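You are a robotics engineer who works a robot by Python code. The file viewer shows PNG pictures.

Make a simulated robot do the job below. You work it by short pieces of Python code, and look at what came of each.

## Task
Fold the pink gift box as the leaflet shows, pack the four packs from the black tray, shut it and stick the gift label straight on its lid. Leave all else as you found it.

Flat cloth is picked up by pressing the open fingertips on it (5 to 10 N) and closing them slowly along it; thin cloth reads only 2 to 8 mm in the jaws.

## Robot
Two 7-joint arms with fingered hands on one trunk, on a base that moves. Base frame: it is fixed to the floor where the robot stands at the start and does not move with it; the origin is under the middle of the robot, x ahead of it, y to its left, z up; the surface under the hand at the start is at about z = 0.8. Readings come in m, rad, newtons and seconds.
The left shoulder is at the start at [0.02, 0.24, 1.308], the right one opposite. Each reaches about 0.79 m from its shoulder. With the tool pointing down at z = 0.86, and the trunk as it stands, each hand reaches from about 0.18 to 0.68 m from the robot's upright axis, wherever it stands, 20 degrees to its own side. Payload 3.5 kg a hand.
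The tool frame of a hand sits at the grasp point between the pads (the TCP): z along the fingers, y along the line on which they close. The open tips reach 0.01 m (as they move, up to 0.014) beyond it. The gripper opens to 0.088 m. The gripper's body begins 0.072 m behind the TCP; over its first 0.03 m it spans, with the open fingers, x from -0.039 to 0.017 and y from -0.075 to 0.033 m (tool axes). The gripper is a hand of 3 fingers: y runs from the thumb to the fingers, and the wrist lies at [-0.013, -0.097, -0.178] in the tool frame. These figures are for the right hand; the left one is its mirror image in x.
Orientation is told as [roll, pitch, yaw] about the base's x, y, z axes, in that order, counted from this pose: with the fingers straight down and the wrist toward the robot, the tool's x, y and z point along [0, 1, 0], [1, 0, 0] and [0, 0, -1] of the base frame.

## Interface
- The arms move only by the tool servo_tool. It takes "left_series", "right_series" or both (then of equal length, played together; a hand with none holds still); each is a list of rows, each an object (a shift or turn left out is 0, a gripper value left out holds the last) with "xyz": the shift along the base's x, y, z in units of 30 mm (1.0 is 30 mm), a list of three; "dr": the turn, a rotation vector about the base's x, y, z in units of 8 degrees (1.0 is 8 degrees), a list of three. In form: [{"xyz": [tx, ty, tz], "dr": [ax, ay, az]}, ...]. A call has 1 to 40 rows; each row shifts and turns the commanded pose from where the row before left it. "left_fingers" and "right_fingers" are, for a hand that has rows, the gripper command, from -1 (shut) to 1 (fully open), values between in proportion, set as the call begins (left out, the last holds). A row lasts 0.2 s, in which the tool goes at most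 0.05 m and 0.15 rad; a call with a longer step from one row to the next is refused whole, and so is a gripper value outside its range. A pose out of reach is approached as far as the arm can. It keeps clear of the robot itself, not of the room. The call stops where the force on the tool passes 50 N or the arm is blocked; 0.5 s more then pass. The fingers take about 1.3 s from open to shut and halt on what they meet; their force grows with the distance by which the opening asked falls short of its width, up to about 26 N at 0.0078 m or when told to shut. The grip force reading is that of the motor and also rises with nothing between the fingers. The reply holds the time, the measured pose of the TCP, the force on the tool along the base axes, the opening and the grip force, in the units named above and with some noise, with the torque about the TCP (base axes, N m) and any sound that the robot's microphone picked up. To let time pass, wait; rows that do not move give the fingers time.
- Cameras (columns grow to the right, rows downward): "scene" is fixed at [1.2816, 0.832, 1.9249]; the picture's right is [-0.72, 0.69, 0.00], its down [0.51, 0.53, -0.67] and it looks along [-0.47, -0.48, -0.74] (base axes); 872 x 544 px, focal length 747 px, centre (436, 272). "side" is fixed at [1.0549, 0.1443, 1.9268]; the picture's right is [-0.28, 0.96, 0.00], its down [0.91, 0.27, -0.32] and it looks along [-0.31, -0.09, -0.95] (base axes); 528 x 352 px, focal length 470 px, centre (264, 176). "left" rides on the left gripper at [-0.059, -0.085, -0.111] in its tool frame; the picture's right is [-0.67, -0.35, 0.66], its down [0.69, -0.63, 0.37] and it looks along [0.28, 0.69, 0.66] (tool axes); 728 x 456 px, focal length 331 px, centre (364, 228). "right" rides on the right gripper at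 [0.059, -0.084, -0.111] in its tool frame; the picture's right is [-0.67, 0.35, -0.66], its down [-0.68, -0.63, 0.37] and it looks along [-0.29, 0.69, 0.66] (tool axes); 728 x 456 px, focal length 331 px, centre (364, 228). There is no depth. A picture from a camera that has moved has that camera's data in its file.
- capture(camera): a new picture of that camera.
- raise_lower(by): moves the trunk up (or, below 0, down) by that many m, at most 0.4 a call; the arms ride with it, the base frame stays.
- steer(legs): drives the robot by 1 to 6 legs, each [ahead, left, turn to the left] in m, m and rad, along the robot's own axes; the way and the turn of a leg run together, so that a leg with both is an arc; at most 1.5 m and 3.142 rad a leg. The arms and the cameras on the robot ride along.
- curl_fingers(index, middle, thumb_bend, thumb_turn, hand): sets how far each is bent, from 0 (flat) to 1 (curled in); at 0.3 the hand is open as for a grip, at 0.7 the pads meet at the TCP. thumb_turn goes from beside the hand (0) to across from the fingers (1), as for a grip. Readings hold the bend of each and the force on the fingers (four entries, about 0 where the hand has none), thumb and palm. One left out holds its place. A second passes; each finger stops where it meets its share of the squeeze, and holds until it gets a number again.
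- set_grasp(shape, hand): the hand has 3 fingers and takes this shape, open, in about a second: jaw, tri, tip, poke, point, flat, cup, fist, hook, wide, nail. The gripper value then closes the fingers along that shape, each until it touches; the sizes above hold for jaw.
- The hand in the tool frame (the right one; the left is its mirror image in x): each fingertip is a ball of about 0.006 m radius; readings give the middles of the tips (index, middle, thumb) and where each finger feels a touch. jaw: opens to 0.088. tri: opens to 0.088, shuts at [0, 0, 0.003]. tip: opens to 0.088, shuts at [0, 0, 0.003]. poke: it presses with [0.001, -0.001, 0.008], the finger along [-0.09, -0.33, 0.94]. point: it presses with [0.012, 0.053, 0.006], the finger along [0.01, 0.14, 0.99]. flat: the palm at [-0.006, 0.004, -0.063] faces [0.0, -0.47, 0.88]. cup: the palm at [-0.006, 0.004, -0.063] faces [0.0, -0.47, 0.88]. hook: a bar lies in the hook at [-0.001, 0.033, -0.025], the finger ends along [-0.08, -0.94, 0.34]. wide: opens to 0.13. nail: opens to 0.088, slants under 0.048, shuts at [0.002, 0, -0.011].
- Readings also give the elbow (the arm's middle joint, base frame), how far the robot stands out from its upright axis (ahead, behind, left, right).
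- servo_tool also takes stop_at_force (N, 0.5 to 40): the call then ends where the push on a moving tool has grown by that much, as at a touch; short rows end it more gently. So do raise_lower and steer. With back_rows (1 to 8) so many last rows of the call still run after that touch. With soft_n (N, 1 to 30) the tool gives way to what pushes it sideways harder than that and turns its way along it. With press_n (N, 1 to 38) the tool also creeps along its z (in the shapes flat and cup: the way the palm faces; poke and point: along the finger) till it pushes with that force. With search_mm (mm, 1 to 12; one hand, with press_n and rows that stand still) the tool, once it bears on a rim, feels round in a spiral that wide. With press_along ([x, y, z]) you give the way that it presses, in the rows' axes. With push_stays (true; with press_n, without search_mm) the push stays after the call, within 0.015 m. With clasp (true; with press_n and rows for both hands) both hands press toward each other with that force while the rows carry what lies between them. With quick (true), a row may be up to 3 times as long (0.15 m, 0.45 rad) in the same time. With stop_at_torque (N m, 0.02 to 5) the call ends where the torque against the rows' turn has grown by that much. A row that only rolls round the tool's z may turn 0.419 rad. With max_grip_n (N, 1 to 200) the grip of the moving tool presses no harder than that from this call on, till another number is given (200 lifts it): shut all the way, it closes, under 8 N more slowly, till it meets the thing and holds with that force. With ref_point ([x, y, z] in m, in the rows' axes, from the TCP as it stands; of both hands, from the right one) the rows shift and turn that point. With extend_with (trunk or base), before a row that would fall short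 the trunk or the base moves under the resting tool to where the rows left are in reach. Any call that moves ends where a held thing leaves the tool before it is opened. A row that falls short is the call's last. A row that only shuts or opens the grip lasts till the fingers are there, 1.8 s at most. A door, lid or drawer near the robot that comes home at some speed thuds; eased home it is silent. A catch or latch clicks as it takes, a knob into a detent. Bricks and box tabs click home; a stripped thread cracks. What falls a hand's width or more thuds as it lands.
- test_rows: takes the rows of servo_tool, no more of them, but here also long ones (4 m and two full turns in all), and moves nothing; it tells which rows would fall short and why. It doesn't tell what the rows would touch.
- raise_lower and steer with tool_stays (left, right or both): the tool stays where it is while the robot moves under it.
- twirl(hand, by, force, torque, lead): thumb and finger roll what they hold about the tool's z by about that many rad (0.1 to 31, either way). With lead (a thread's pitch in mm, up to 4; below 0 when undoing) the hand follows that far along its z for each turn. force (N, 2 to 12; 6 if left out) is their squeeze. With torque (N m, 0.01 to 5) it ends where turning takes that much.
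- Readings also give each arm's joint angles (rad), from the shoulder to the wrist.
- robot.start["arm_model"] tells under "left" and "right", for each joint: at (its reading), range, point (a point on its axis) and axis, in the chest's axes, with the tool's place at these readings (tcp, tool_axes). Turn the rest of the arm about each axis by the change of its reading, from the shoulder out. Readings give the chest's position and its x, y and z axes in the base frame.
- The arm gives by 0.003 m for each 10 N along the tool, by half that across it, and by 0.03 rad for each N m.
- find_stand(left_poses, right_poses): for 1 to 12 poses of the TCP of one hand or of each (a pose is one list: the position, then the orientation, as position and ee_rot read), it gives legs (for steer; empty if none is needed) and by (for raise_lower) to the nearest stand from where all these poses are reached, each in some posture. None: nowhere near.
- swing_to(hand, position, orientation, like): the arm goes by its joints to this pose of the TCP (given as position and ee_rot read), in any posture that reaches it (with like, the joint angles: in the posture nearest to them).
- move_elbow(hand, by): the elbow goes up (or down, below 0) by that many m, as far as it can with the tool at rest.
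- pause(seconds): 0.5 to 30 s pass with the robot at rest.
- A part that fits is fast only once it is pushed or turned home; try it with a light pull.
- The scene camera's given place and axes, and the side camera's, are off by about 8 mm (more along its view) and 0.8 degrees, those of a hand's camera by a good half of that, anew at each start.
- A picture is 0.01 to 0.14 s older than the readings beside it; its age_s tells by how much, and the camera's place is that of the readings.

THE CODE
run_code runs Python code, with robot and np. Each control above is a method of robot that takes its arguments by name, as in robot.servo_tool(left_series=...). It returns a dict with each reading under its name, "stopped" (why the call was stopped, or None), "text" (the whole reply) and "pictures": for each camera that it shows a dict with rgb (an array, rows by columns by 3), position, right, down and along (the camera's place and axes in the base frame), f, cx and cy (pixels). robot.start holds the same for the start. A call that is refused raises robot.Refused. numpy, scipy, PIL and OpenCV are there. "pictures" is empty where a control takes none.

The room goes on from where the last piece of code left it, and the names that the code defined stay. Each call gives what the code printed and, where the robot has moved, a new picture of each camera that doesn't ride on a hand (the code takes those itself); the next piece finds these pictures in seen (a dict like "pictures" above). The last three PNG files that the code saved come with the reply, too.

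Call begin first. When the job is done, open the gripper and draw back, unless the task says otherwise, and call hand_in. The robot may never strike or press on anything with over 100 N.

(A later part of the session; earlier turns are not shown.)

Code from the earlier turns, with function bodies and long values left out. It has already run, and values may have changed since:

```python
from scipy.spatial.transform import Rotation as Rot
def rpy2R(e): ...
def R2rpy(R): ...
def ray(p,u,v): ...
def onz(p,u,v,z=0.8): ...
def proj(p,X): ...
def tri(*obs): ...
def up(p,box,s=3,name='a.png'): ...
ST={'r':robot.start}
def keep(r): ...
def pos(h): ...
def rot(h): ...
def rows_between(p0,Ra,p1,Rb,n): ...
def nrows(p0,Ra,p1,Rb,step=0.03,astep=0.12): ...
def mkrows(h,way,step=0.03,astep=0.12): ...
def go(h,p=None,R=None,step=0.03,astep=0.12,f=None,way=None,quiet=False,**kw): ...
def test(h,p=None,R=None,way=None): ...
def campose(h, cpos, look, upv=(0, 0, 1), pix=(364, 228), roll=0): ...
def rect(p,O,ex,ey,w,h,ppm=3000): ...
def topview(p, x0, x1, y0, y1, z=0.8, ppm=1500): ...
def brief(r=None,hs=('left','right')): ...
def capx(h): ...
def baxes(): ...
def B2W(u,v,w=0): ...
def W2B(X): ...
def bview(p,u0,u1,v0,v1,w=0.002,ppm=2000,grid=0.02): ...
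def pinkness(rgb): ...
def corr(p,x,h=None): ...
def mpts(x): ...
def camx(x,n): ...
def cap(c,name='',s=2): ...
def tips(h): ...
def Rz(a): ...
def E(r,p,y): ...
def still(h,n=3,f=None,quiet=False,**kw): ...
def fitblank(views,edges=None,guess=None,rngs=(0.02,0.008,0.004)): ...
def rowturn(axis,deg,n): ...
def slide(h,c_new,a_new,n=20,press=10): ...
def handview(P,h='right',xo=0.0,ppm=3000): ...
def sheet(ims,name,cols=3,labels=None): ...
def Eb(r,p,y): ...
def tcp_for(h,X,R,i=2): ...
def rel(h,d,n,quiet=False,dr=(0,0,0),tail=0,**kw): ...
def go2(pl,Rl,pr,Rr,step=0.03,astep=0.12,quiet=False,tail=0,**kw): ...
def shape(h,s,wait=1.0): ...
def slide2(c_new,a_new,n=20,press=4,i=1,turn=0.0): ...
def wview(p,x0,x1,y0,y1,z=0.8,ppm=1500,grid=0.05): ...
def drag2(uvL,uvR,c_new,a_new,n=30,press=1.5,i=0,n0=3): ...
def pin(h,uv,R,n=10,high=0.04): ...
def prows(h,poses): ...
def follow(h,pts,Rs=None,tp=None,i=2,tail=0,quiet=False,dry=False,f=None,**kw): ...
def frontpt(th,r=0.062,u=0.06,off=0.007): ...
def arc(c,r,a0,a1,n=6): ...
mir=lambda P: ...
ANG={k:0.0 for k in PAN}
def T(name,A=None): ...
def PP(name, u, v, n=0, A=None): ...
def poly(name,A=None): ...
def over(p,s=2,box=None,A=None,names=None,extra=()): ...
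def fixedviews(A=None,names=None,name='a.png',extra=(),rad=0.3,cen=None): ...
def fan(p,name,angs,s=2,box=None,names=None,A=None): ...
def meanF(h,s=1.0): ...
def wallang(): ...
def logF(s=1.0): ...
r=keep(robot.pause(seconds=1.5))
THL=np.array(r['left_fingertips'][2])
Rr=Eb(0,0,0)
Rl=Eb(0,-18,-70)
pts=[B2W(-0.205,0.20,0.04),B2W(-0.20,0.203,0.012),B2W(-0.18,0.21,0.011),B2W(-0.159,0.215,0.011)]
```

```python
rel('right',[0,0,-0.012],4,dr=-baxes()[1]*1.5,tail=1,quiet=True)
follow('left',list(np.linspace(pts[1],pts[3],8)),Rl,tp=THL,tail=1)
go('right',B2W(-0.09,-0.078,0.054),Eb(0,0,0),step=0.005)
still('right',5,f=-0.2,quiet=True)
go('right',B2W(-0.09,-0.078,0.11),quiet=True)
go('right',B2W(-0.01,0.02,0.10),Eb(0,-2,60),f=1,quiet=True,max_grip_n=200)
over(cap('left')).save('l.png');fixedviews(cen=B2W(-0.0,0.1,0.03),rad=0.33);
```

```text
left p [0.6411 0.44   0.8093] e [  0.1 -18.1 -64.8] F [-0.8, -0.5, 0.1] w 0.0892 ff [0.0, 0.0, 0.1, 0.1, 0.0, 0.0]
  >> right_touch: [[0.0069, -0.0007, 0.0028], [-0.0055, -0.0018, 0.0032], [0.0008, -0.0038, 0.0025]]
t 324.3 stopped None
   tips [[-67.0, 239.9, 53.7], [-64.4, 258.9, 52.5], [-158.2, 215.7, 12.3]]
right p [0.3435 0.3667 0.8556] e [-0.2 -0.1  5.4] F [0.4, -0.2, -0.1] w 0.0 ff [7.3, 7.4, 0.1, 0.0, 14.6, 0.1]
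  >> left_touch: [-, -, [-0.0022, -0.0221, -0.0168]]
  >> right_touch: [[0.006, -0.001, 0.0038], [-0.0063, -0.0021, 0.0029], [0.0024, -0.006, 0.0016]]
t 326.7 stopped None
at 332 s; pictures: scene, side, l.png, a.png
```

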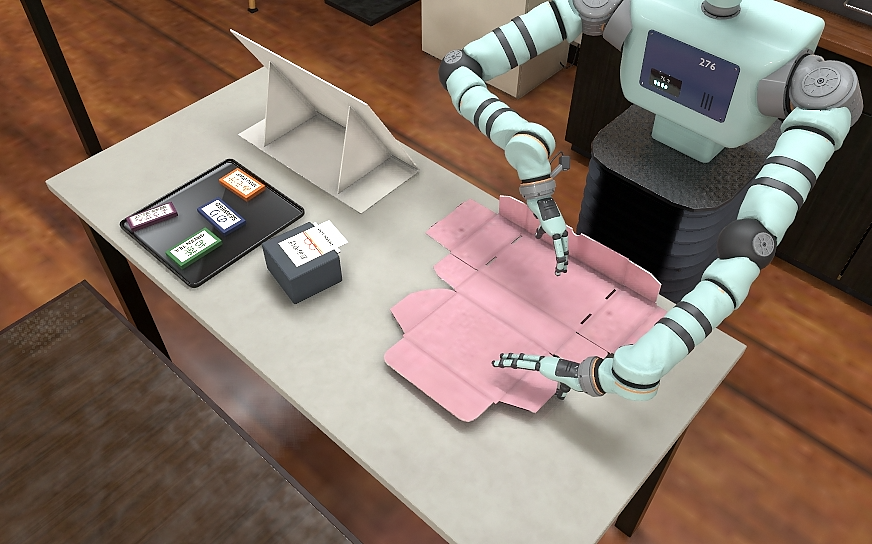

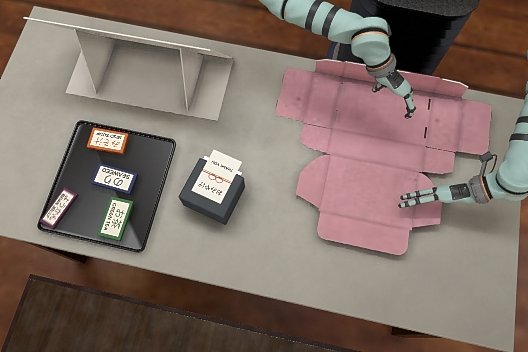

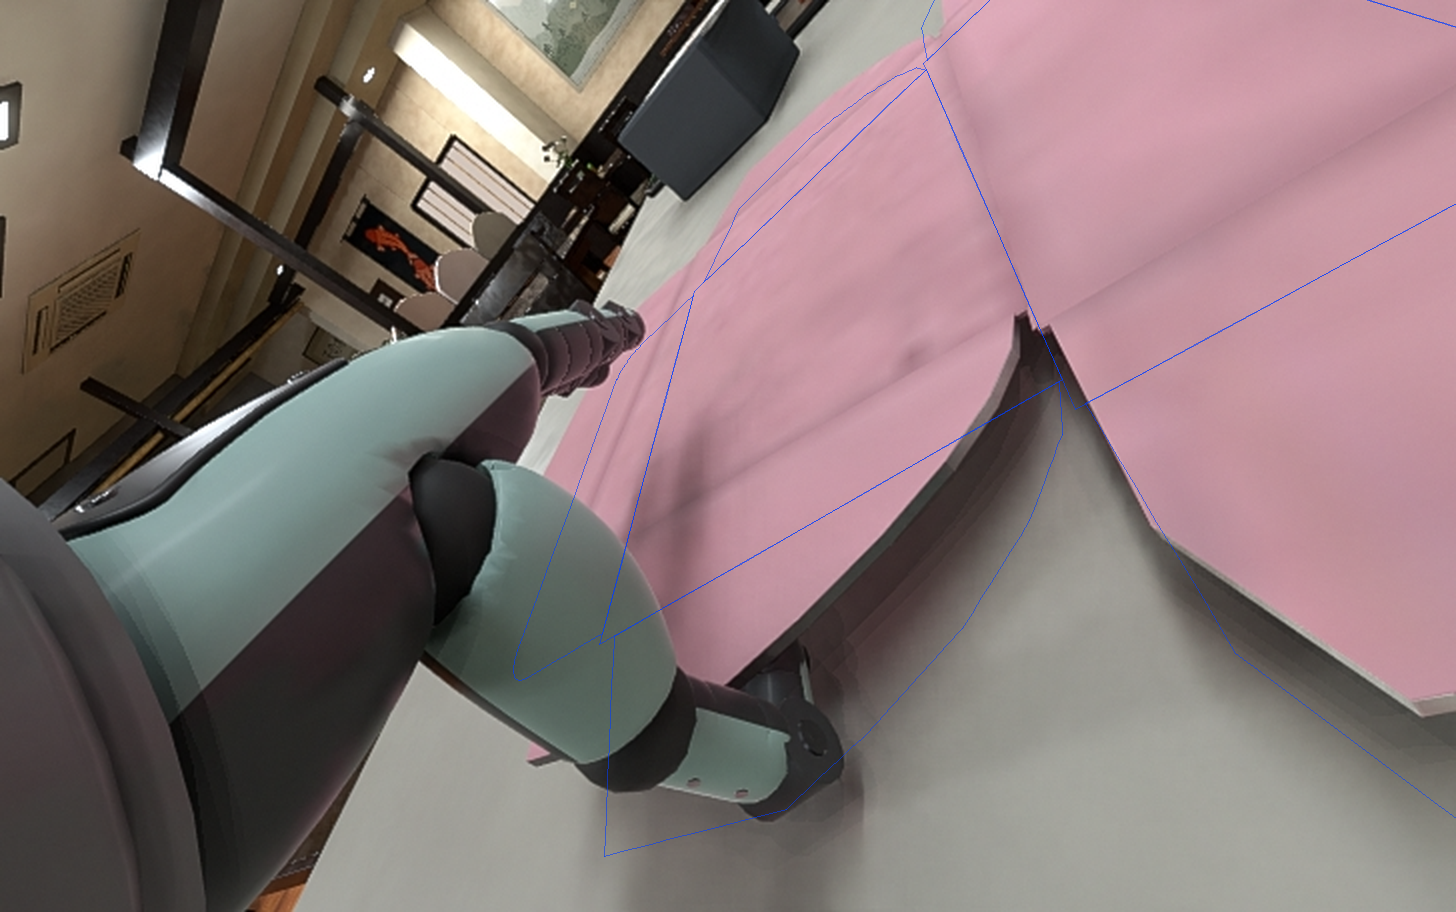

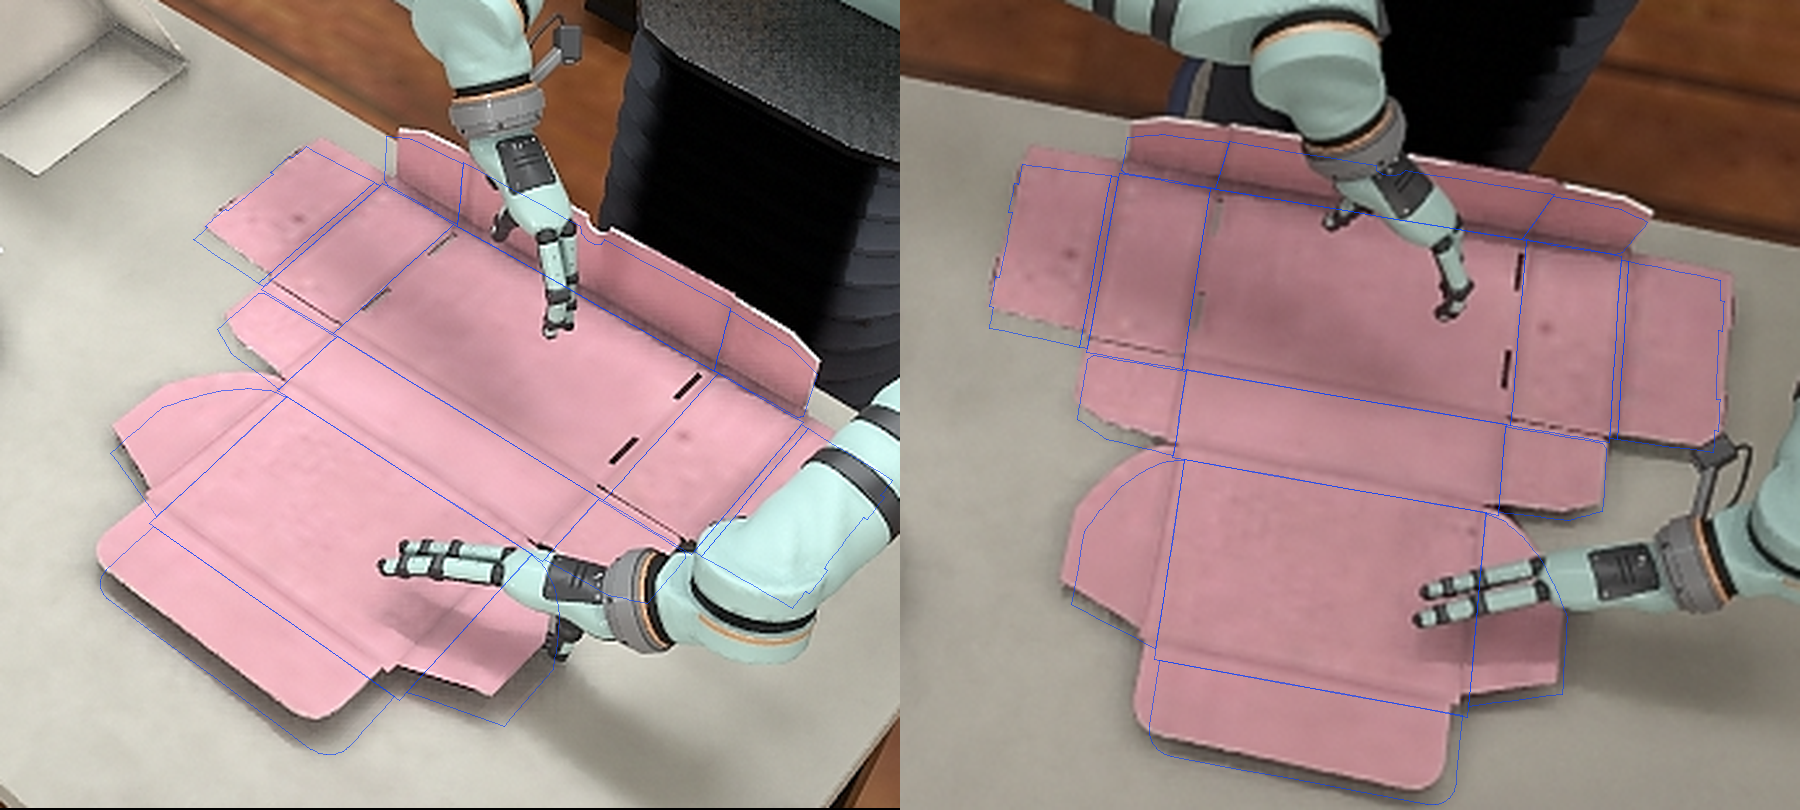

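```python
pin('right',(-0.025,0.01),Eb(0,-2,70),n=18,high=0.05)
SIDE=[(k,s) for k in (3,4,5) for s in (1,-1)]
BX=fitblank([cap('scene'),cap('side')],edges=SIDE,rngs=(0.015,0.008,0.004))
ANG['B']=7
print(W2B(tips('left')))
over(cap('left')).save('l.png');fixedviews(cen=B2W(-0.0,0.1,0.03),rad=0.33);
```

```text
right p [0.4388 0.3087 0.8106] e [-0.1 -1.9 75.5] F [-1.4, -3.5, 19.5] w 0.0792 ff [0.1, 9.9, 0.0, 0.0, 9.9, 0.1]
  >> left_mean force: [0.59, 0.55, -1.09]
  >> left_touch: [-, -, [-0.0021, -0.0209, -0.0161]]
  >> right_mean force: [0.03, -1.54, 13.77]
  >> right_still pressing with: 18
  >> right_touch: [-, [-0.0075, 0.0521, 0.0102], [0.0011, -0.0559, 0.0047]]
t 337.6 stopped None
fit [0.4246 0.2811] 3.020856953180891 31 0.17585499935240748
[[-0.079   0.2435  0.055 ]
 [-0.0772  0.2626  0.0538]
 [-0.17    0.2148  0.0142]]
at 340 s; pictures: scene, side, l.png, a.png
```

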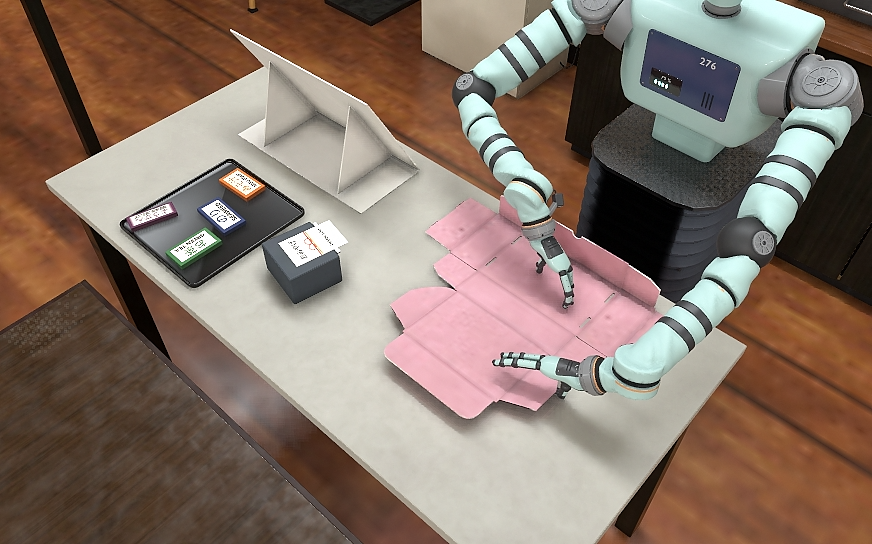

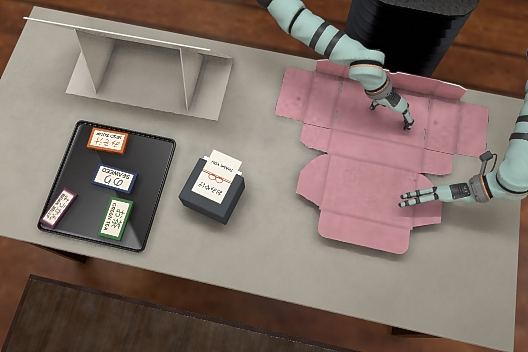

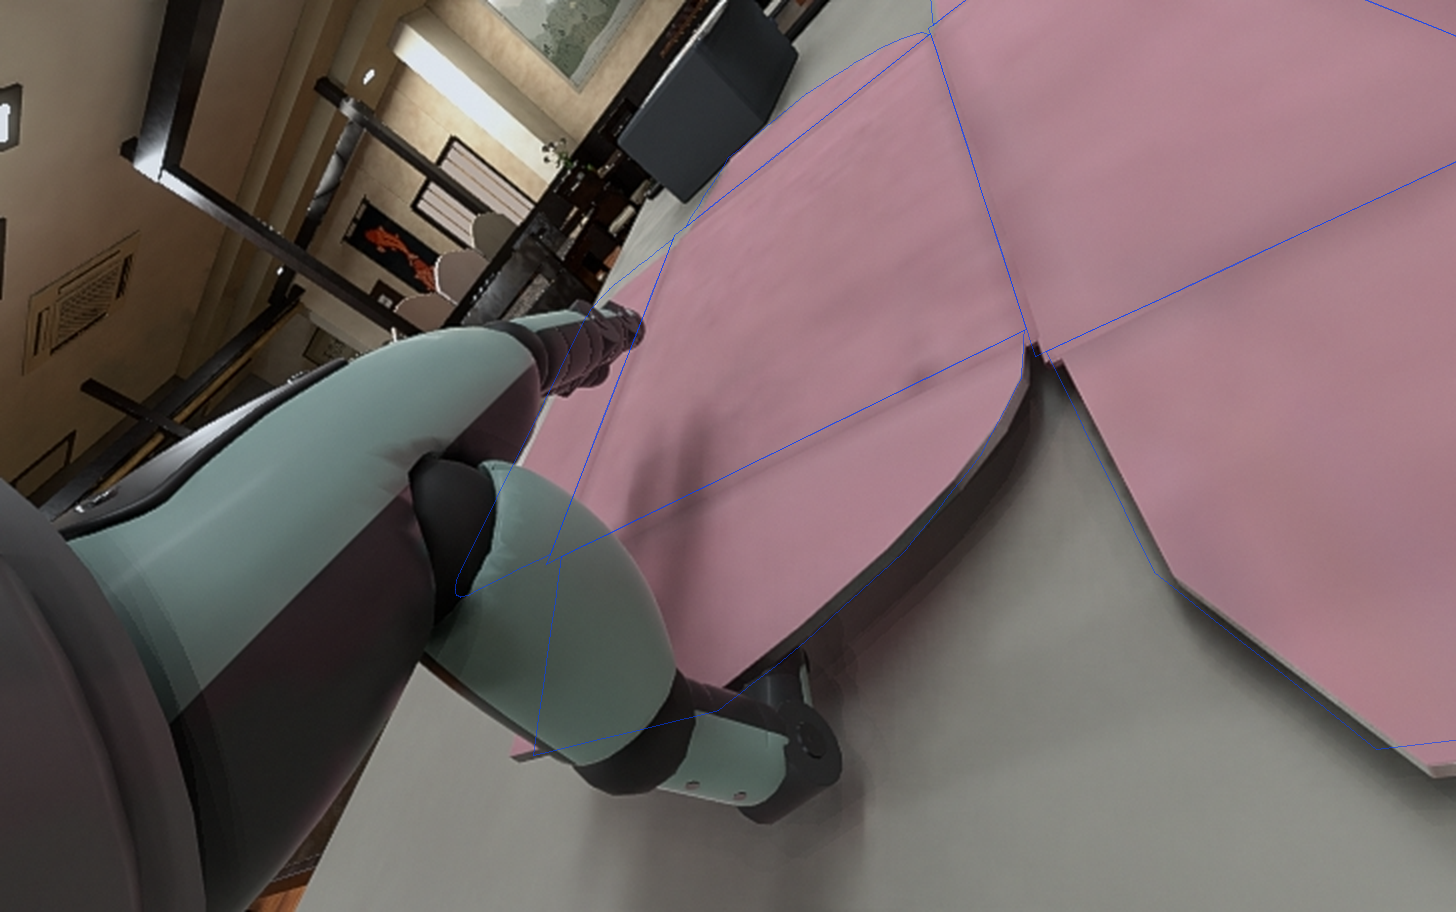

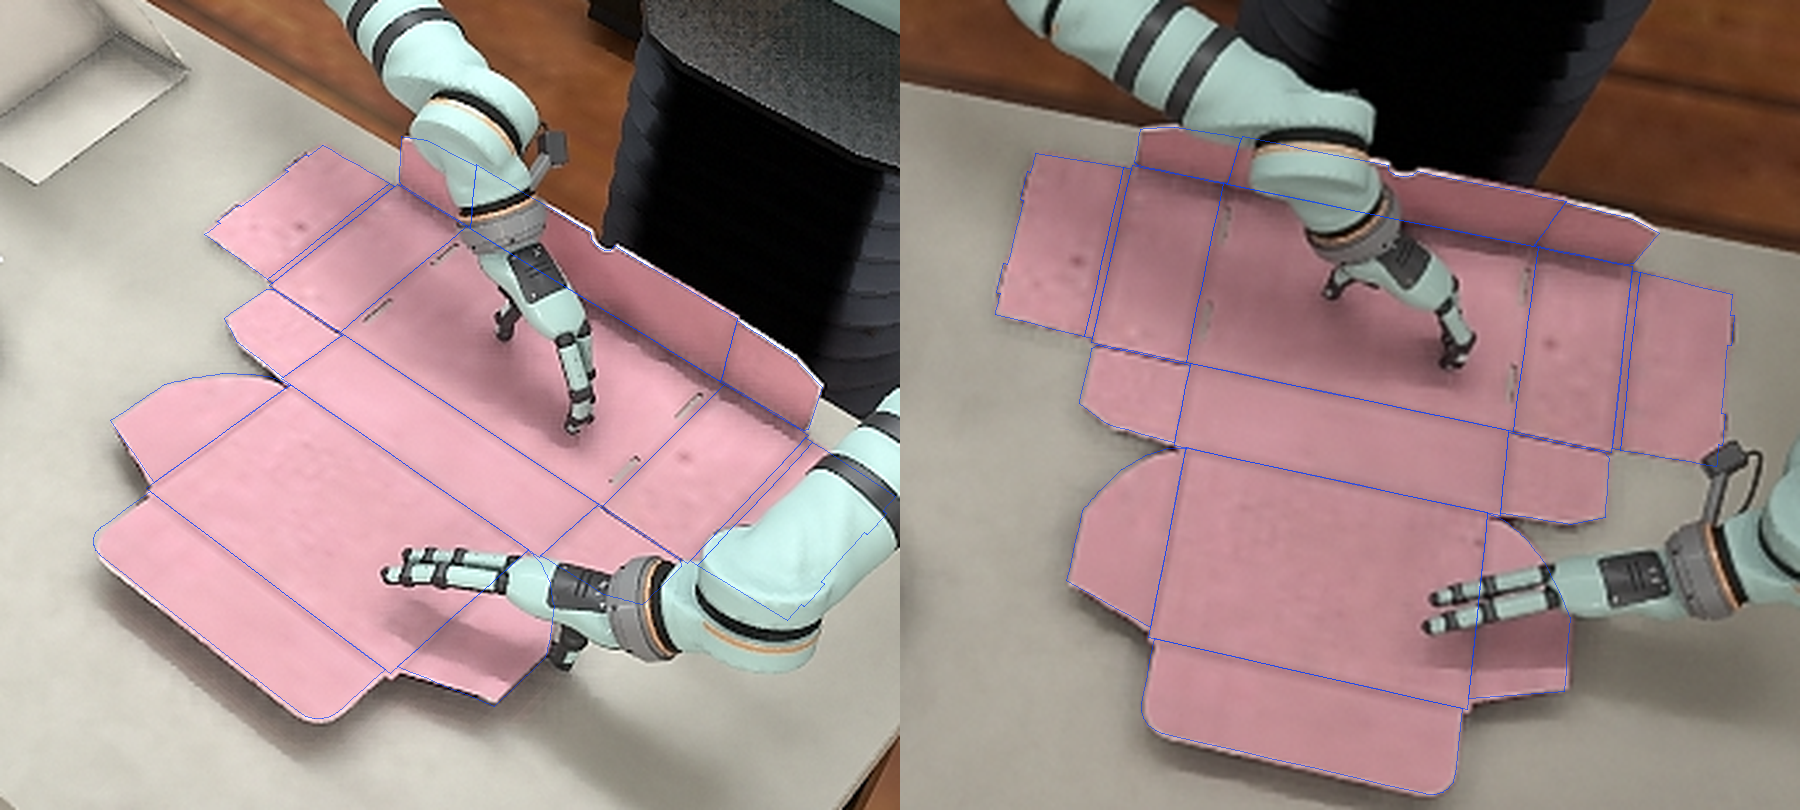

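```python
def backpt(th,r,u,off=0.007):
    t=np.radians(th);return B2W(u,0.0795+r*np.cos(t)+off*np.sin(t),0.0008+r*np.sin(t)-off*np.cos(t))
def Ru(deg): return Rot.from_rotvec(baxes()[0]*np.radians(deg)).as_matrix()
def Rv(deg): return Rot.from_rotvec(baxes()[1]*np.radians(deg)).as_matrix()
def keypts(h,X,R,tp):
    p=np.array(X)-R@np.array(tp);s=1 if h=='right' else -1
    return {k:np.round(W2B(p+R@np.array(v))*1000) for k,v in dict(cam=[0.059*s,-0.084,-0.111],wrist=[-0.013*s,-0.097,-0.178],idx=ST['r'][h+'_fingertips'][0],mid=ST['r'][h+'_fingertips'][1]).items()}
Rl=rot('left')
ths=np.arange(10,81,5)
pts=[backpt(t,0.138,-0.156) for t in ths];Rs=[Ru(0.55*(t-8))@Rl for t in ths]
for k in (0,7,14): print(ths[k],keypts('left',pts[k],Rs[k],THL))
pre=list(np.linspace(tips('left')[2],B2W(-0.156,0.216,0.013),5))[1:]
if follow('left',pre+pts,[Rl]*4+Rs,tp=THL,dry=True):
    follow('left',pre+pts[:8],[Rl]*4+Rs[:8],tp=THL,tail=3)
ANG['B']=35
over(cap('left')).save('l.png');fixedviews(cen=B2W(-0.0,0.1,0.03),rad=0.33);
```

```text
10 {'cam': array([-218.,  127.,   92.]), 'wrist': array([-276.,  180.,  153.]), 'idx': array([-66., 244.,  60.]), 'mid': array([-64., 263.,  59.])}
45 {'cam': array([-218.,   73.,  134.]), 'wrist': array([-276.,  103.,  209.]), 'idx': array([-66., 194., 142.]), 'mid': array([-64., 212., 147.])}
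80 {'cam': array([-218.,   -6.,  138.]), 'wrist': array([-276.,   -3.,  218.]), 'idx': array([-66., 105., 185.]), 'mid': array([-64., 121., 196.])}
19 every row is in reach
left p [0.6069 0.4258 0.8922] e [ 21.1 -25.  -72.5] F [0.4, 1.4, -2.5] w 0.0913 ff [0.1, 0.0, 0.0, 0.1, 3.6, 0.0]
  >> left_mean force: [0.29, 1.25, -2.94]
  >> left_touch: [-, -, [-0.0026, -0.0222, -0.0131]]
  >> right_mean force: [0.02, -3.91, 17.2]
  >> right_still pressing with: 18
  >> right_touch: [-, [-0.0081, 0.0531, 0.0092], [0.0028, -0.0543, 0.0061]]
t 345.1 stopped None
   tips [[-66.9, 191.3, 140.6], [-65.2, 209.6, 146.3], [-158.9, 178.1, 91.1]]
at 347 s; pictures: scene, side, l.png, a.png
```

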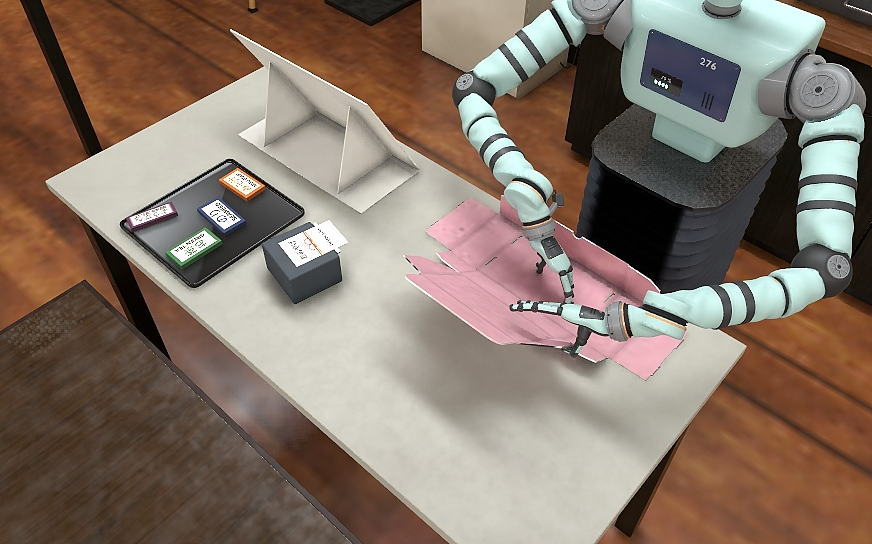

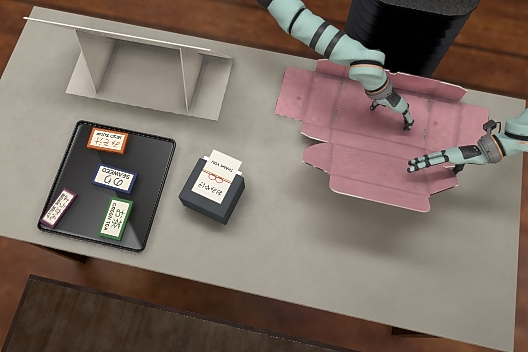

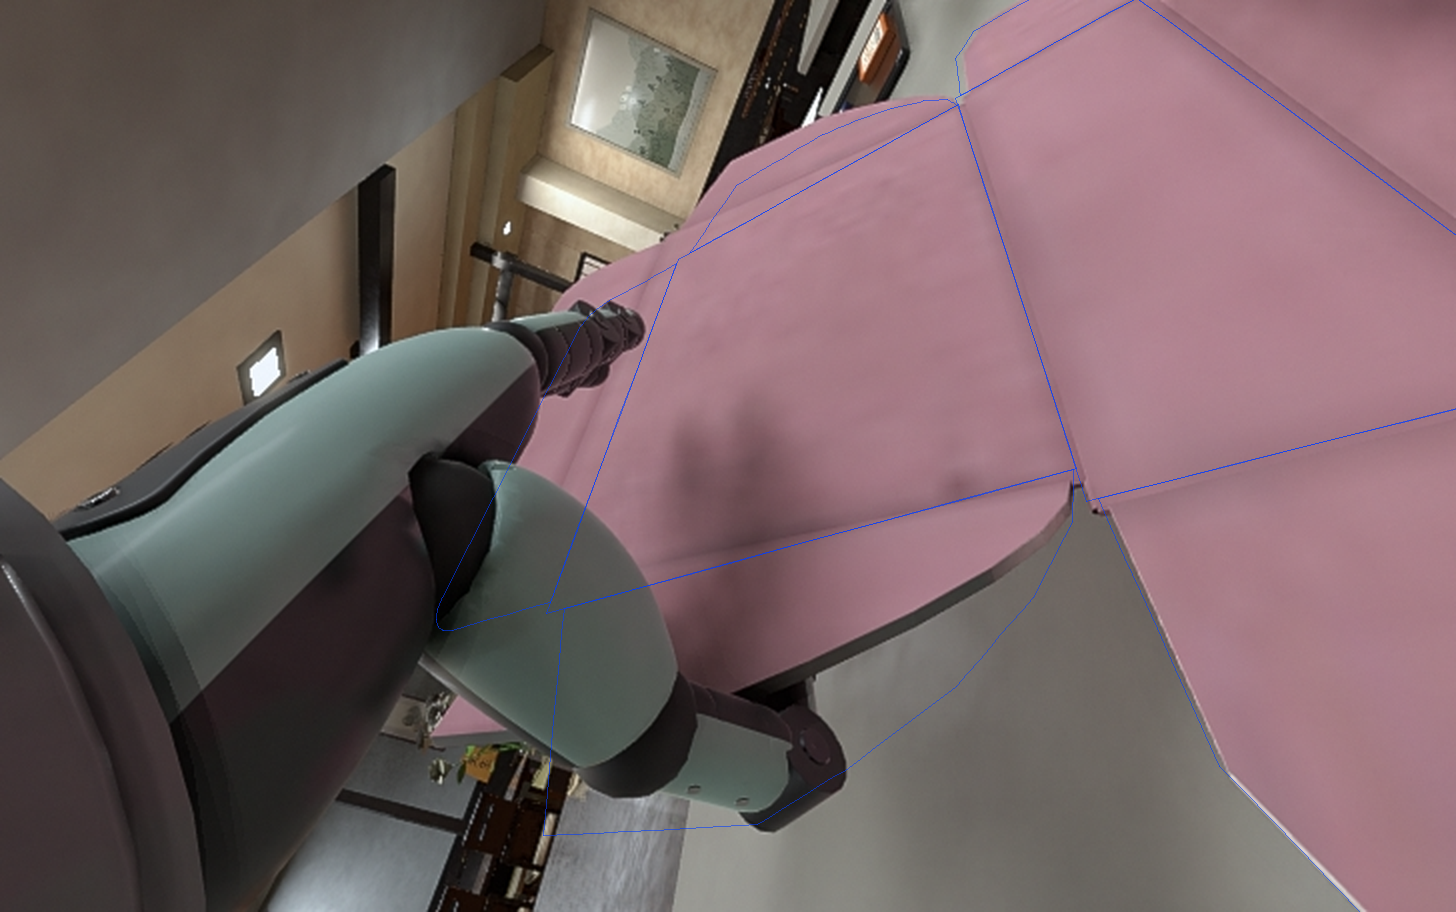

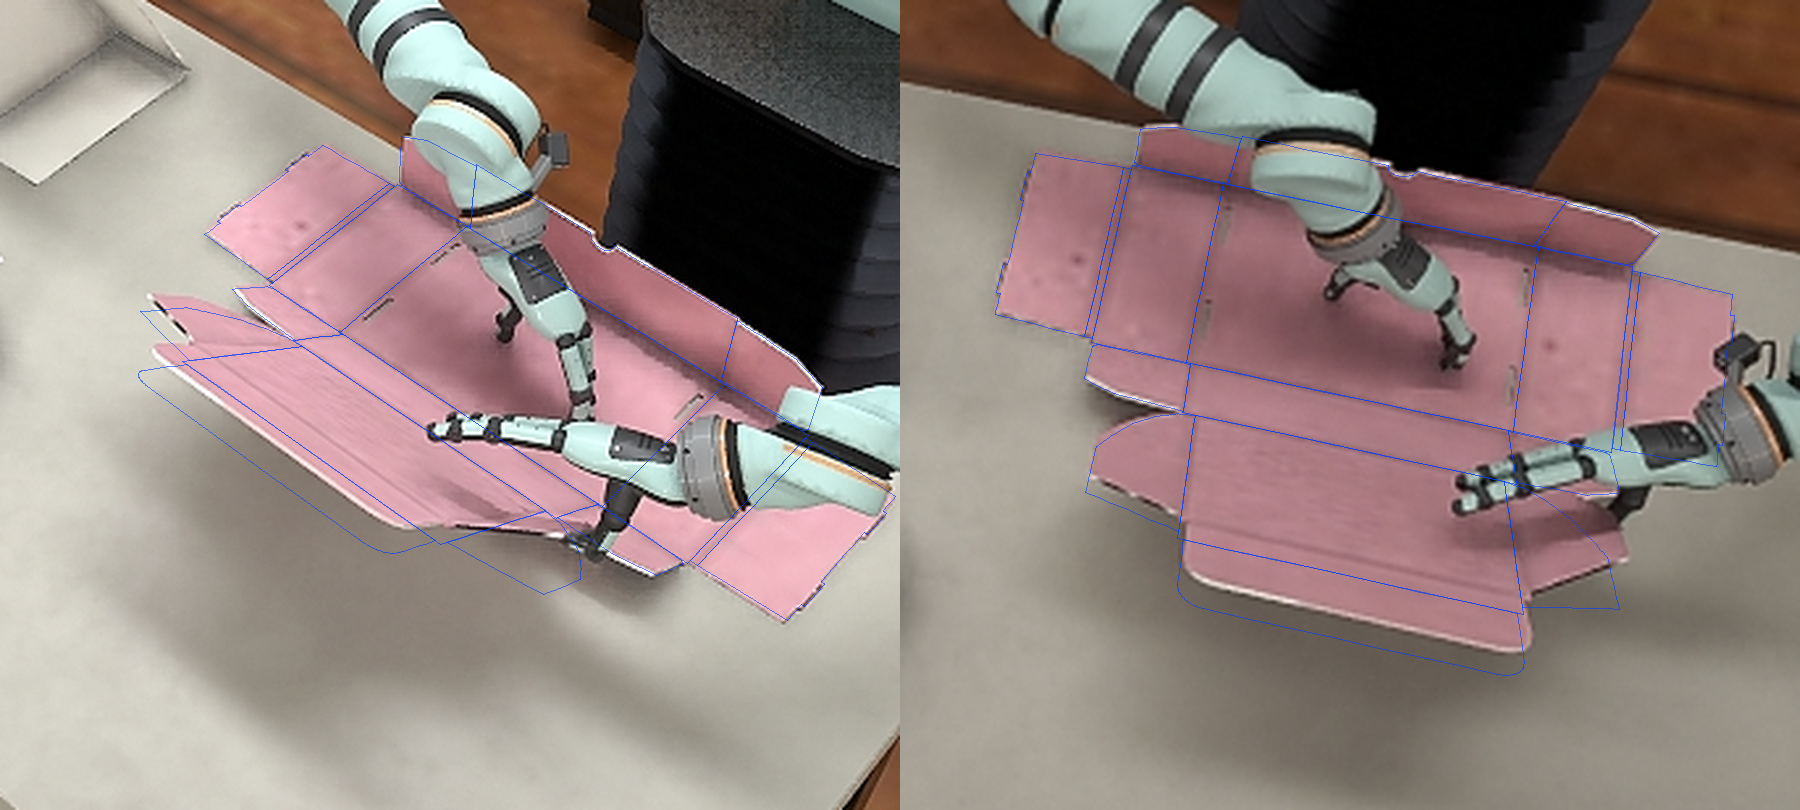

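```python
Rl=rot('left')
ths=np.arange(50,91,5)
pts=[backpt(t,0.138,-0.155) for t in ths];Rs=[Ru(0.85*(t-45))@Rl for t in ths]
for k in (0,4,8): print(ths[k],keypts('left',pts[k],Rs[k],THL))
if follow('left',pts,Rs,tp=THL,dry=True):
    follow('left',pts,Rs,tp=THL,tail=3)
ANG['B']=80;ANG['lid']=4;ANG['fL']=12
over(cap('left')).save('l.png');fixedviews(cen=B2W(-0.0,0.05,0.08),rad=0.33);
```

```text
50 {'cam': array([-217.,   61.,  134.]), 'wrist': array([-275.,   85.,  210.]), 'idx': array([-65., 182., 152.]), 'mid': array([-64., 199., 159.])}
70 {'cam': array([-217.,   17.,  125.]), 'wrist': array([-275.,   17.,  206.]), 'idx': array([-65., 126., 178.]), 'mid': array([-64., 141., 190.])}
90 {'cam': array([-217.,  -24.,  102.]), 'wrist': array([-275.,  -48.,  179.]), 'idx': array([-65.,  65., 185.]), 'mid': array([-64.,  76., 200.])}
9 every row is in reach
left p [0.5115 0.4172 0.9474] e [ 63.7 -28.1 -92.2] F [1.7, 1.8, -1.1] w 0.0912 ff [0.0, 0.0, 0.0, 0.0, 2.4, 0.0]
  >> left_mean force: [1.49, 1.48, -1.2]
  >> left_touch: [-, -, [-0.0029, -0.0207, -0.0124]]
  >> right_mean force: [0.67, -2.98, 17.79]
  >> right_still pressing with: 18
  >> right_touch: [-, [-0.0081, 0.0522, 0.0092], [0.003, -0.055, 0.0058]]
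t 351.2 stopped None
   tips [[-63.3, 65.5, 186.5], [-61.6, 76.4, 202.2], [-155.4, 85.5, 139.4]]
at 353 s; pictures: scene, side, l.png, a.png
```

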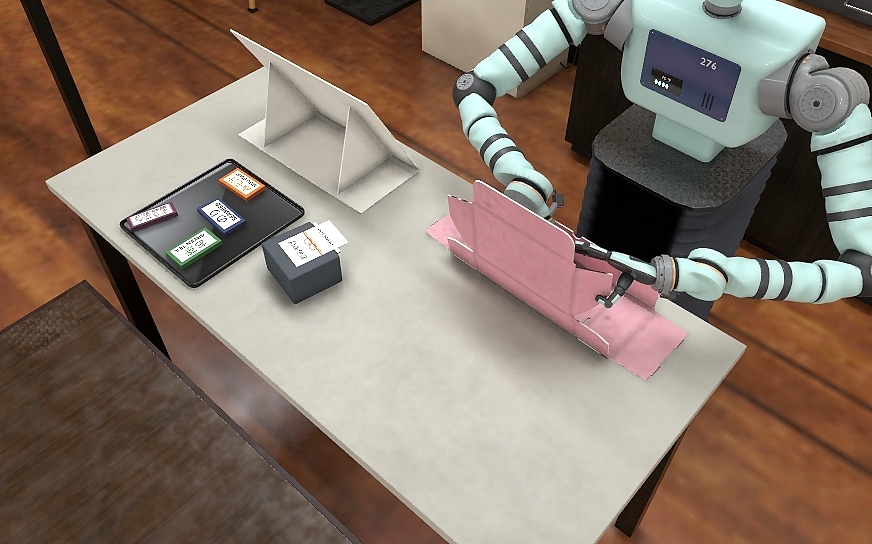

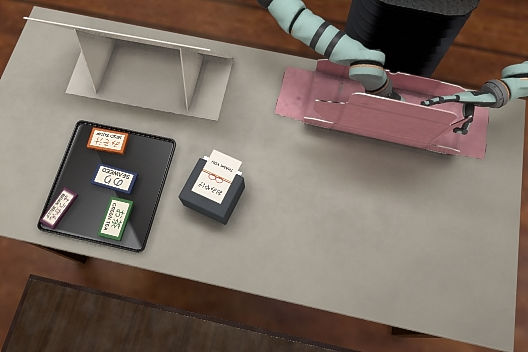

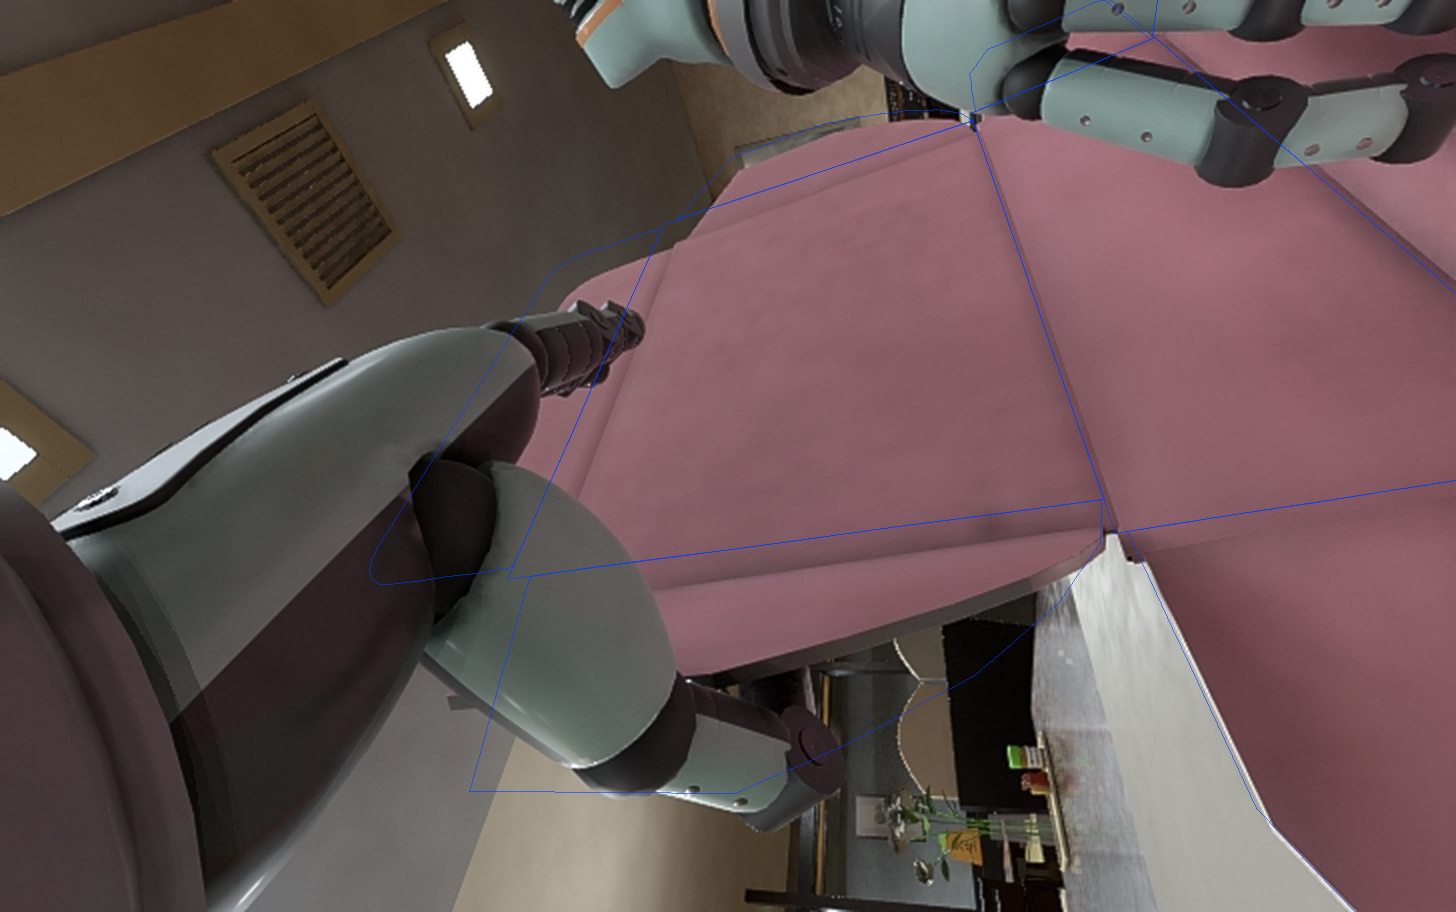

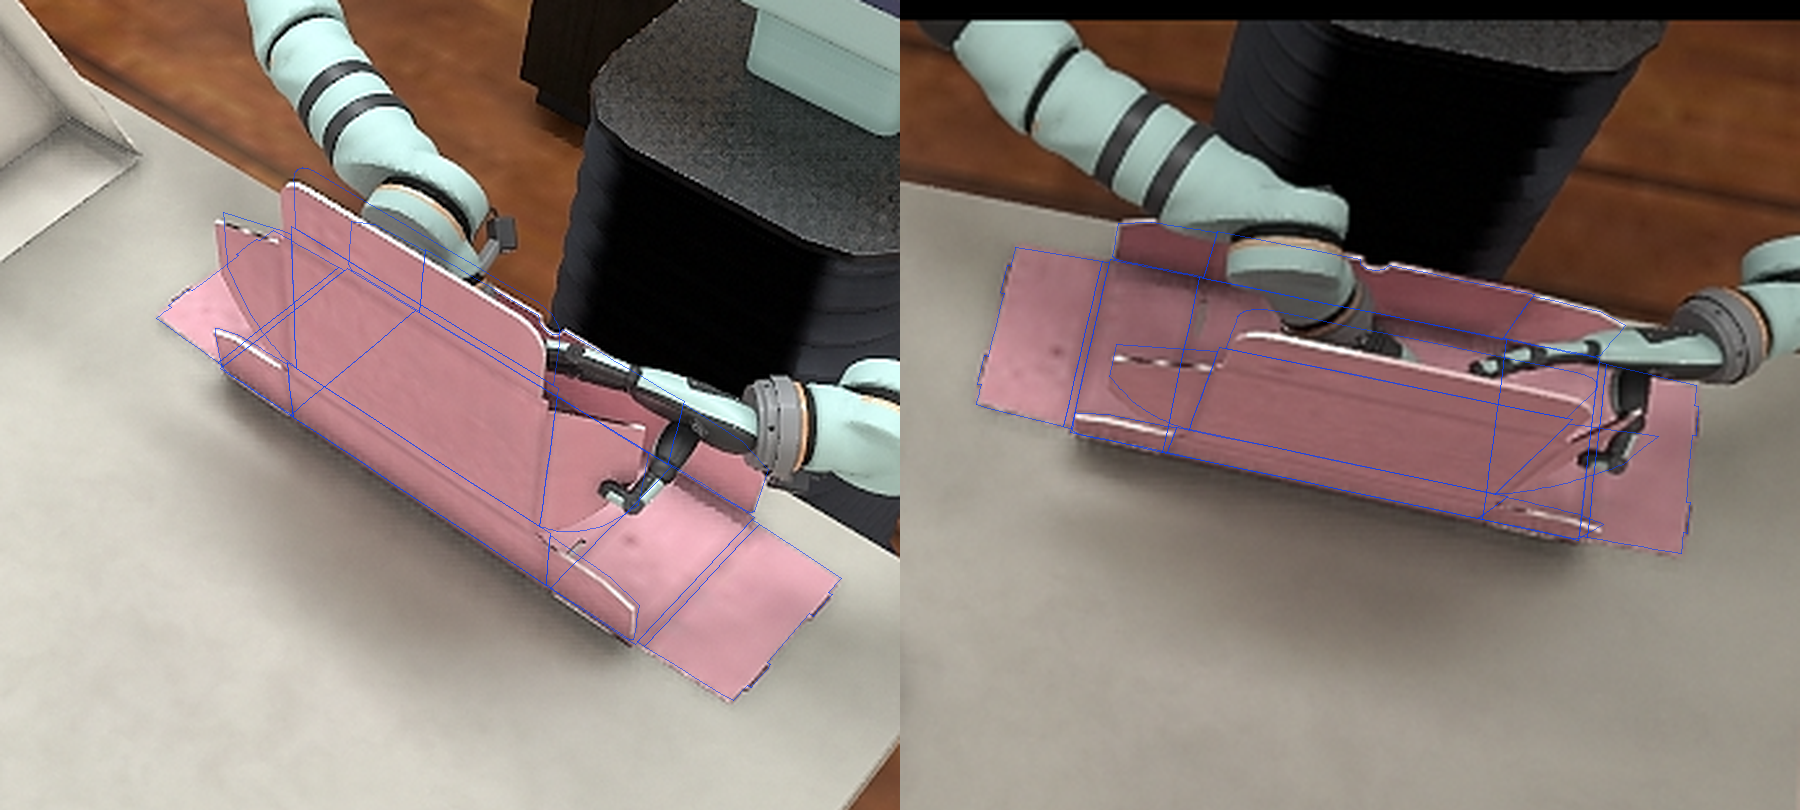

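```python
pts2=pts[::-1][1:]+[backpt(45,0.138,-0.156),backpt(42,0.138,-0.175),backpt(42,0.138,-0.22),backpt(45,0.138,-0.29)];Rs2=Rs[::-1][1:]+[Rl]*4
follow('left',pts2,Rs2,tp=THL,tail=2)
ANG['B']=50;ANG['lid']=0;ANG['fL']=15
PL=cap('left');over(PL).save('l.png');PS=fixedviews(cen=B2W(-0.0,0.1,0.08),rad=0.3);
```

```text
left p [0.6045 0.5621 0.8955] e [ 21.3 -24.8 -72.7] F [0.4, 0.2, 0.4] w 0.0888 ff [0.1, 0.0, 0.0, 0.1, 0.0, 0.0]
  >> left_mean force: [-0.05, 0.09, -0.11]
  >> right_mean force: [0.4, -3.28, 17.07]
  >> right_still pressing with: 18
  >> right_touch: [-, [-0.0079, 0.0531, 0.0099], [0.0023, -0.0556, 0.0065]]
t 358.7 stopped None
   tips [[-203.0, 195.9, 143.7], [-201.3, 214.2, 149.4], [-292.9, 183.5, 95.4]]
at 360 s; pictures: scene, side, l.png, a.png
```

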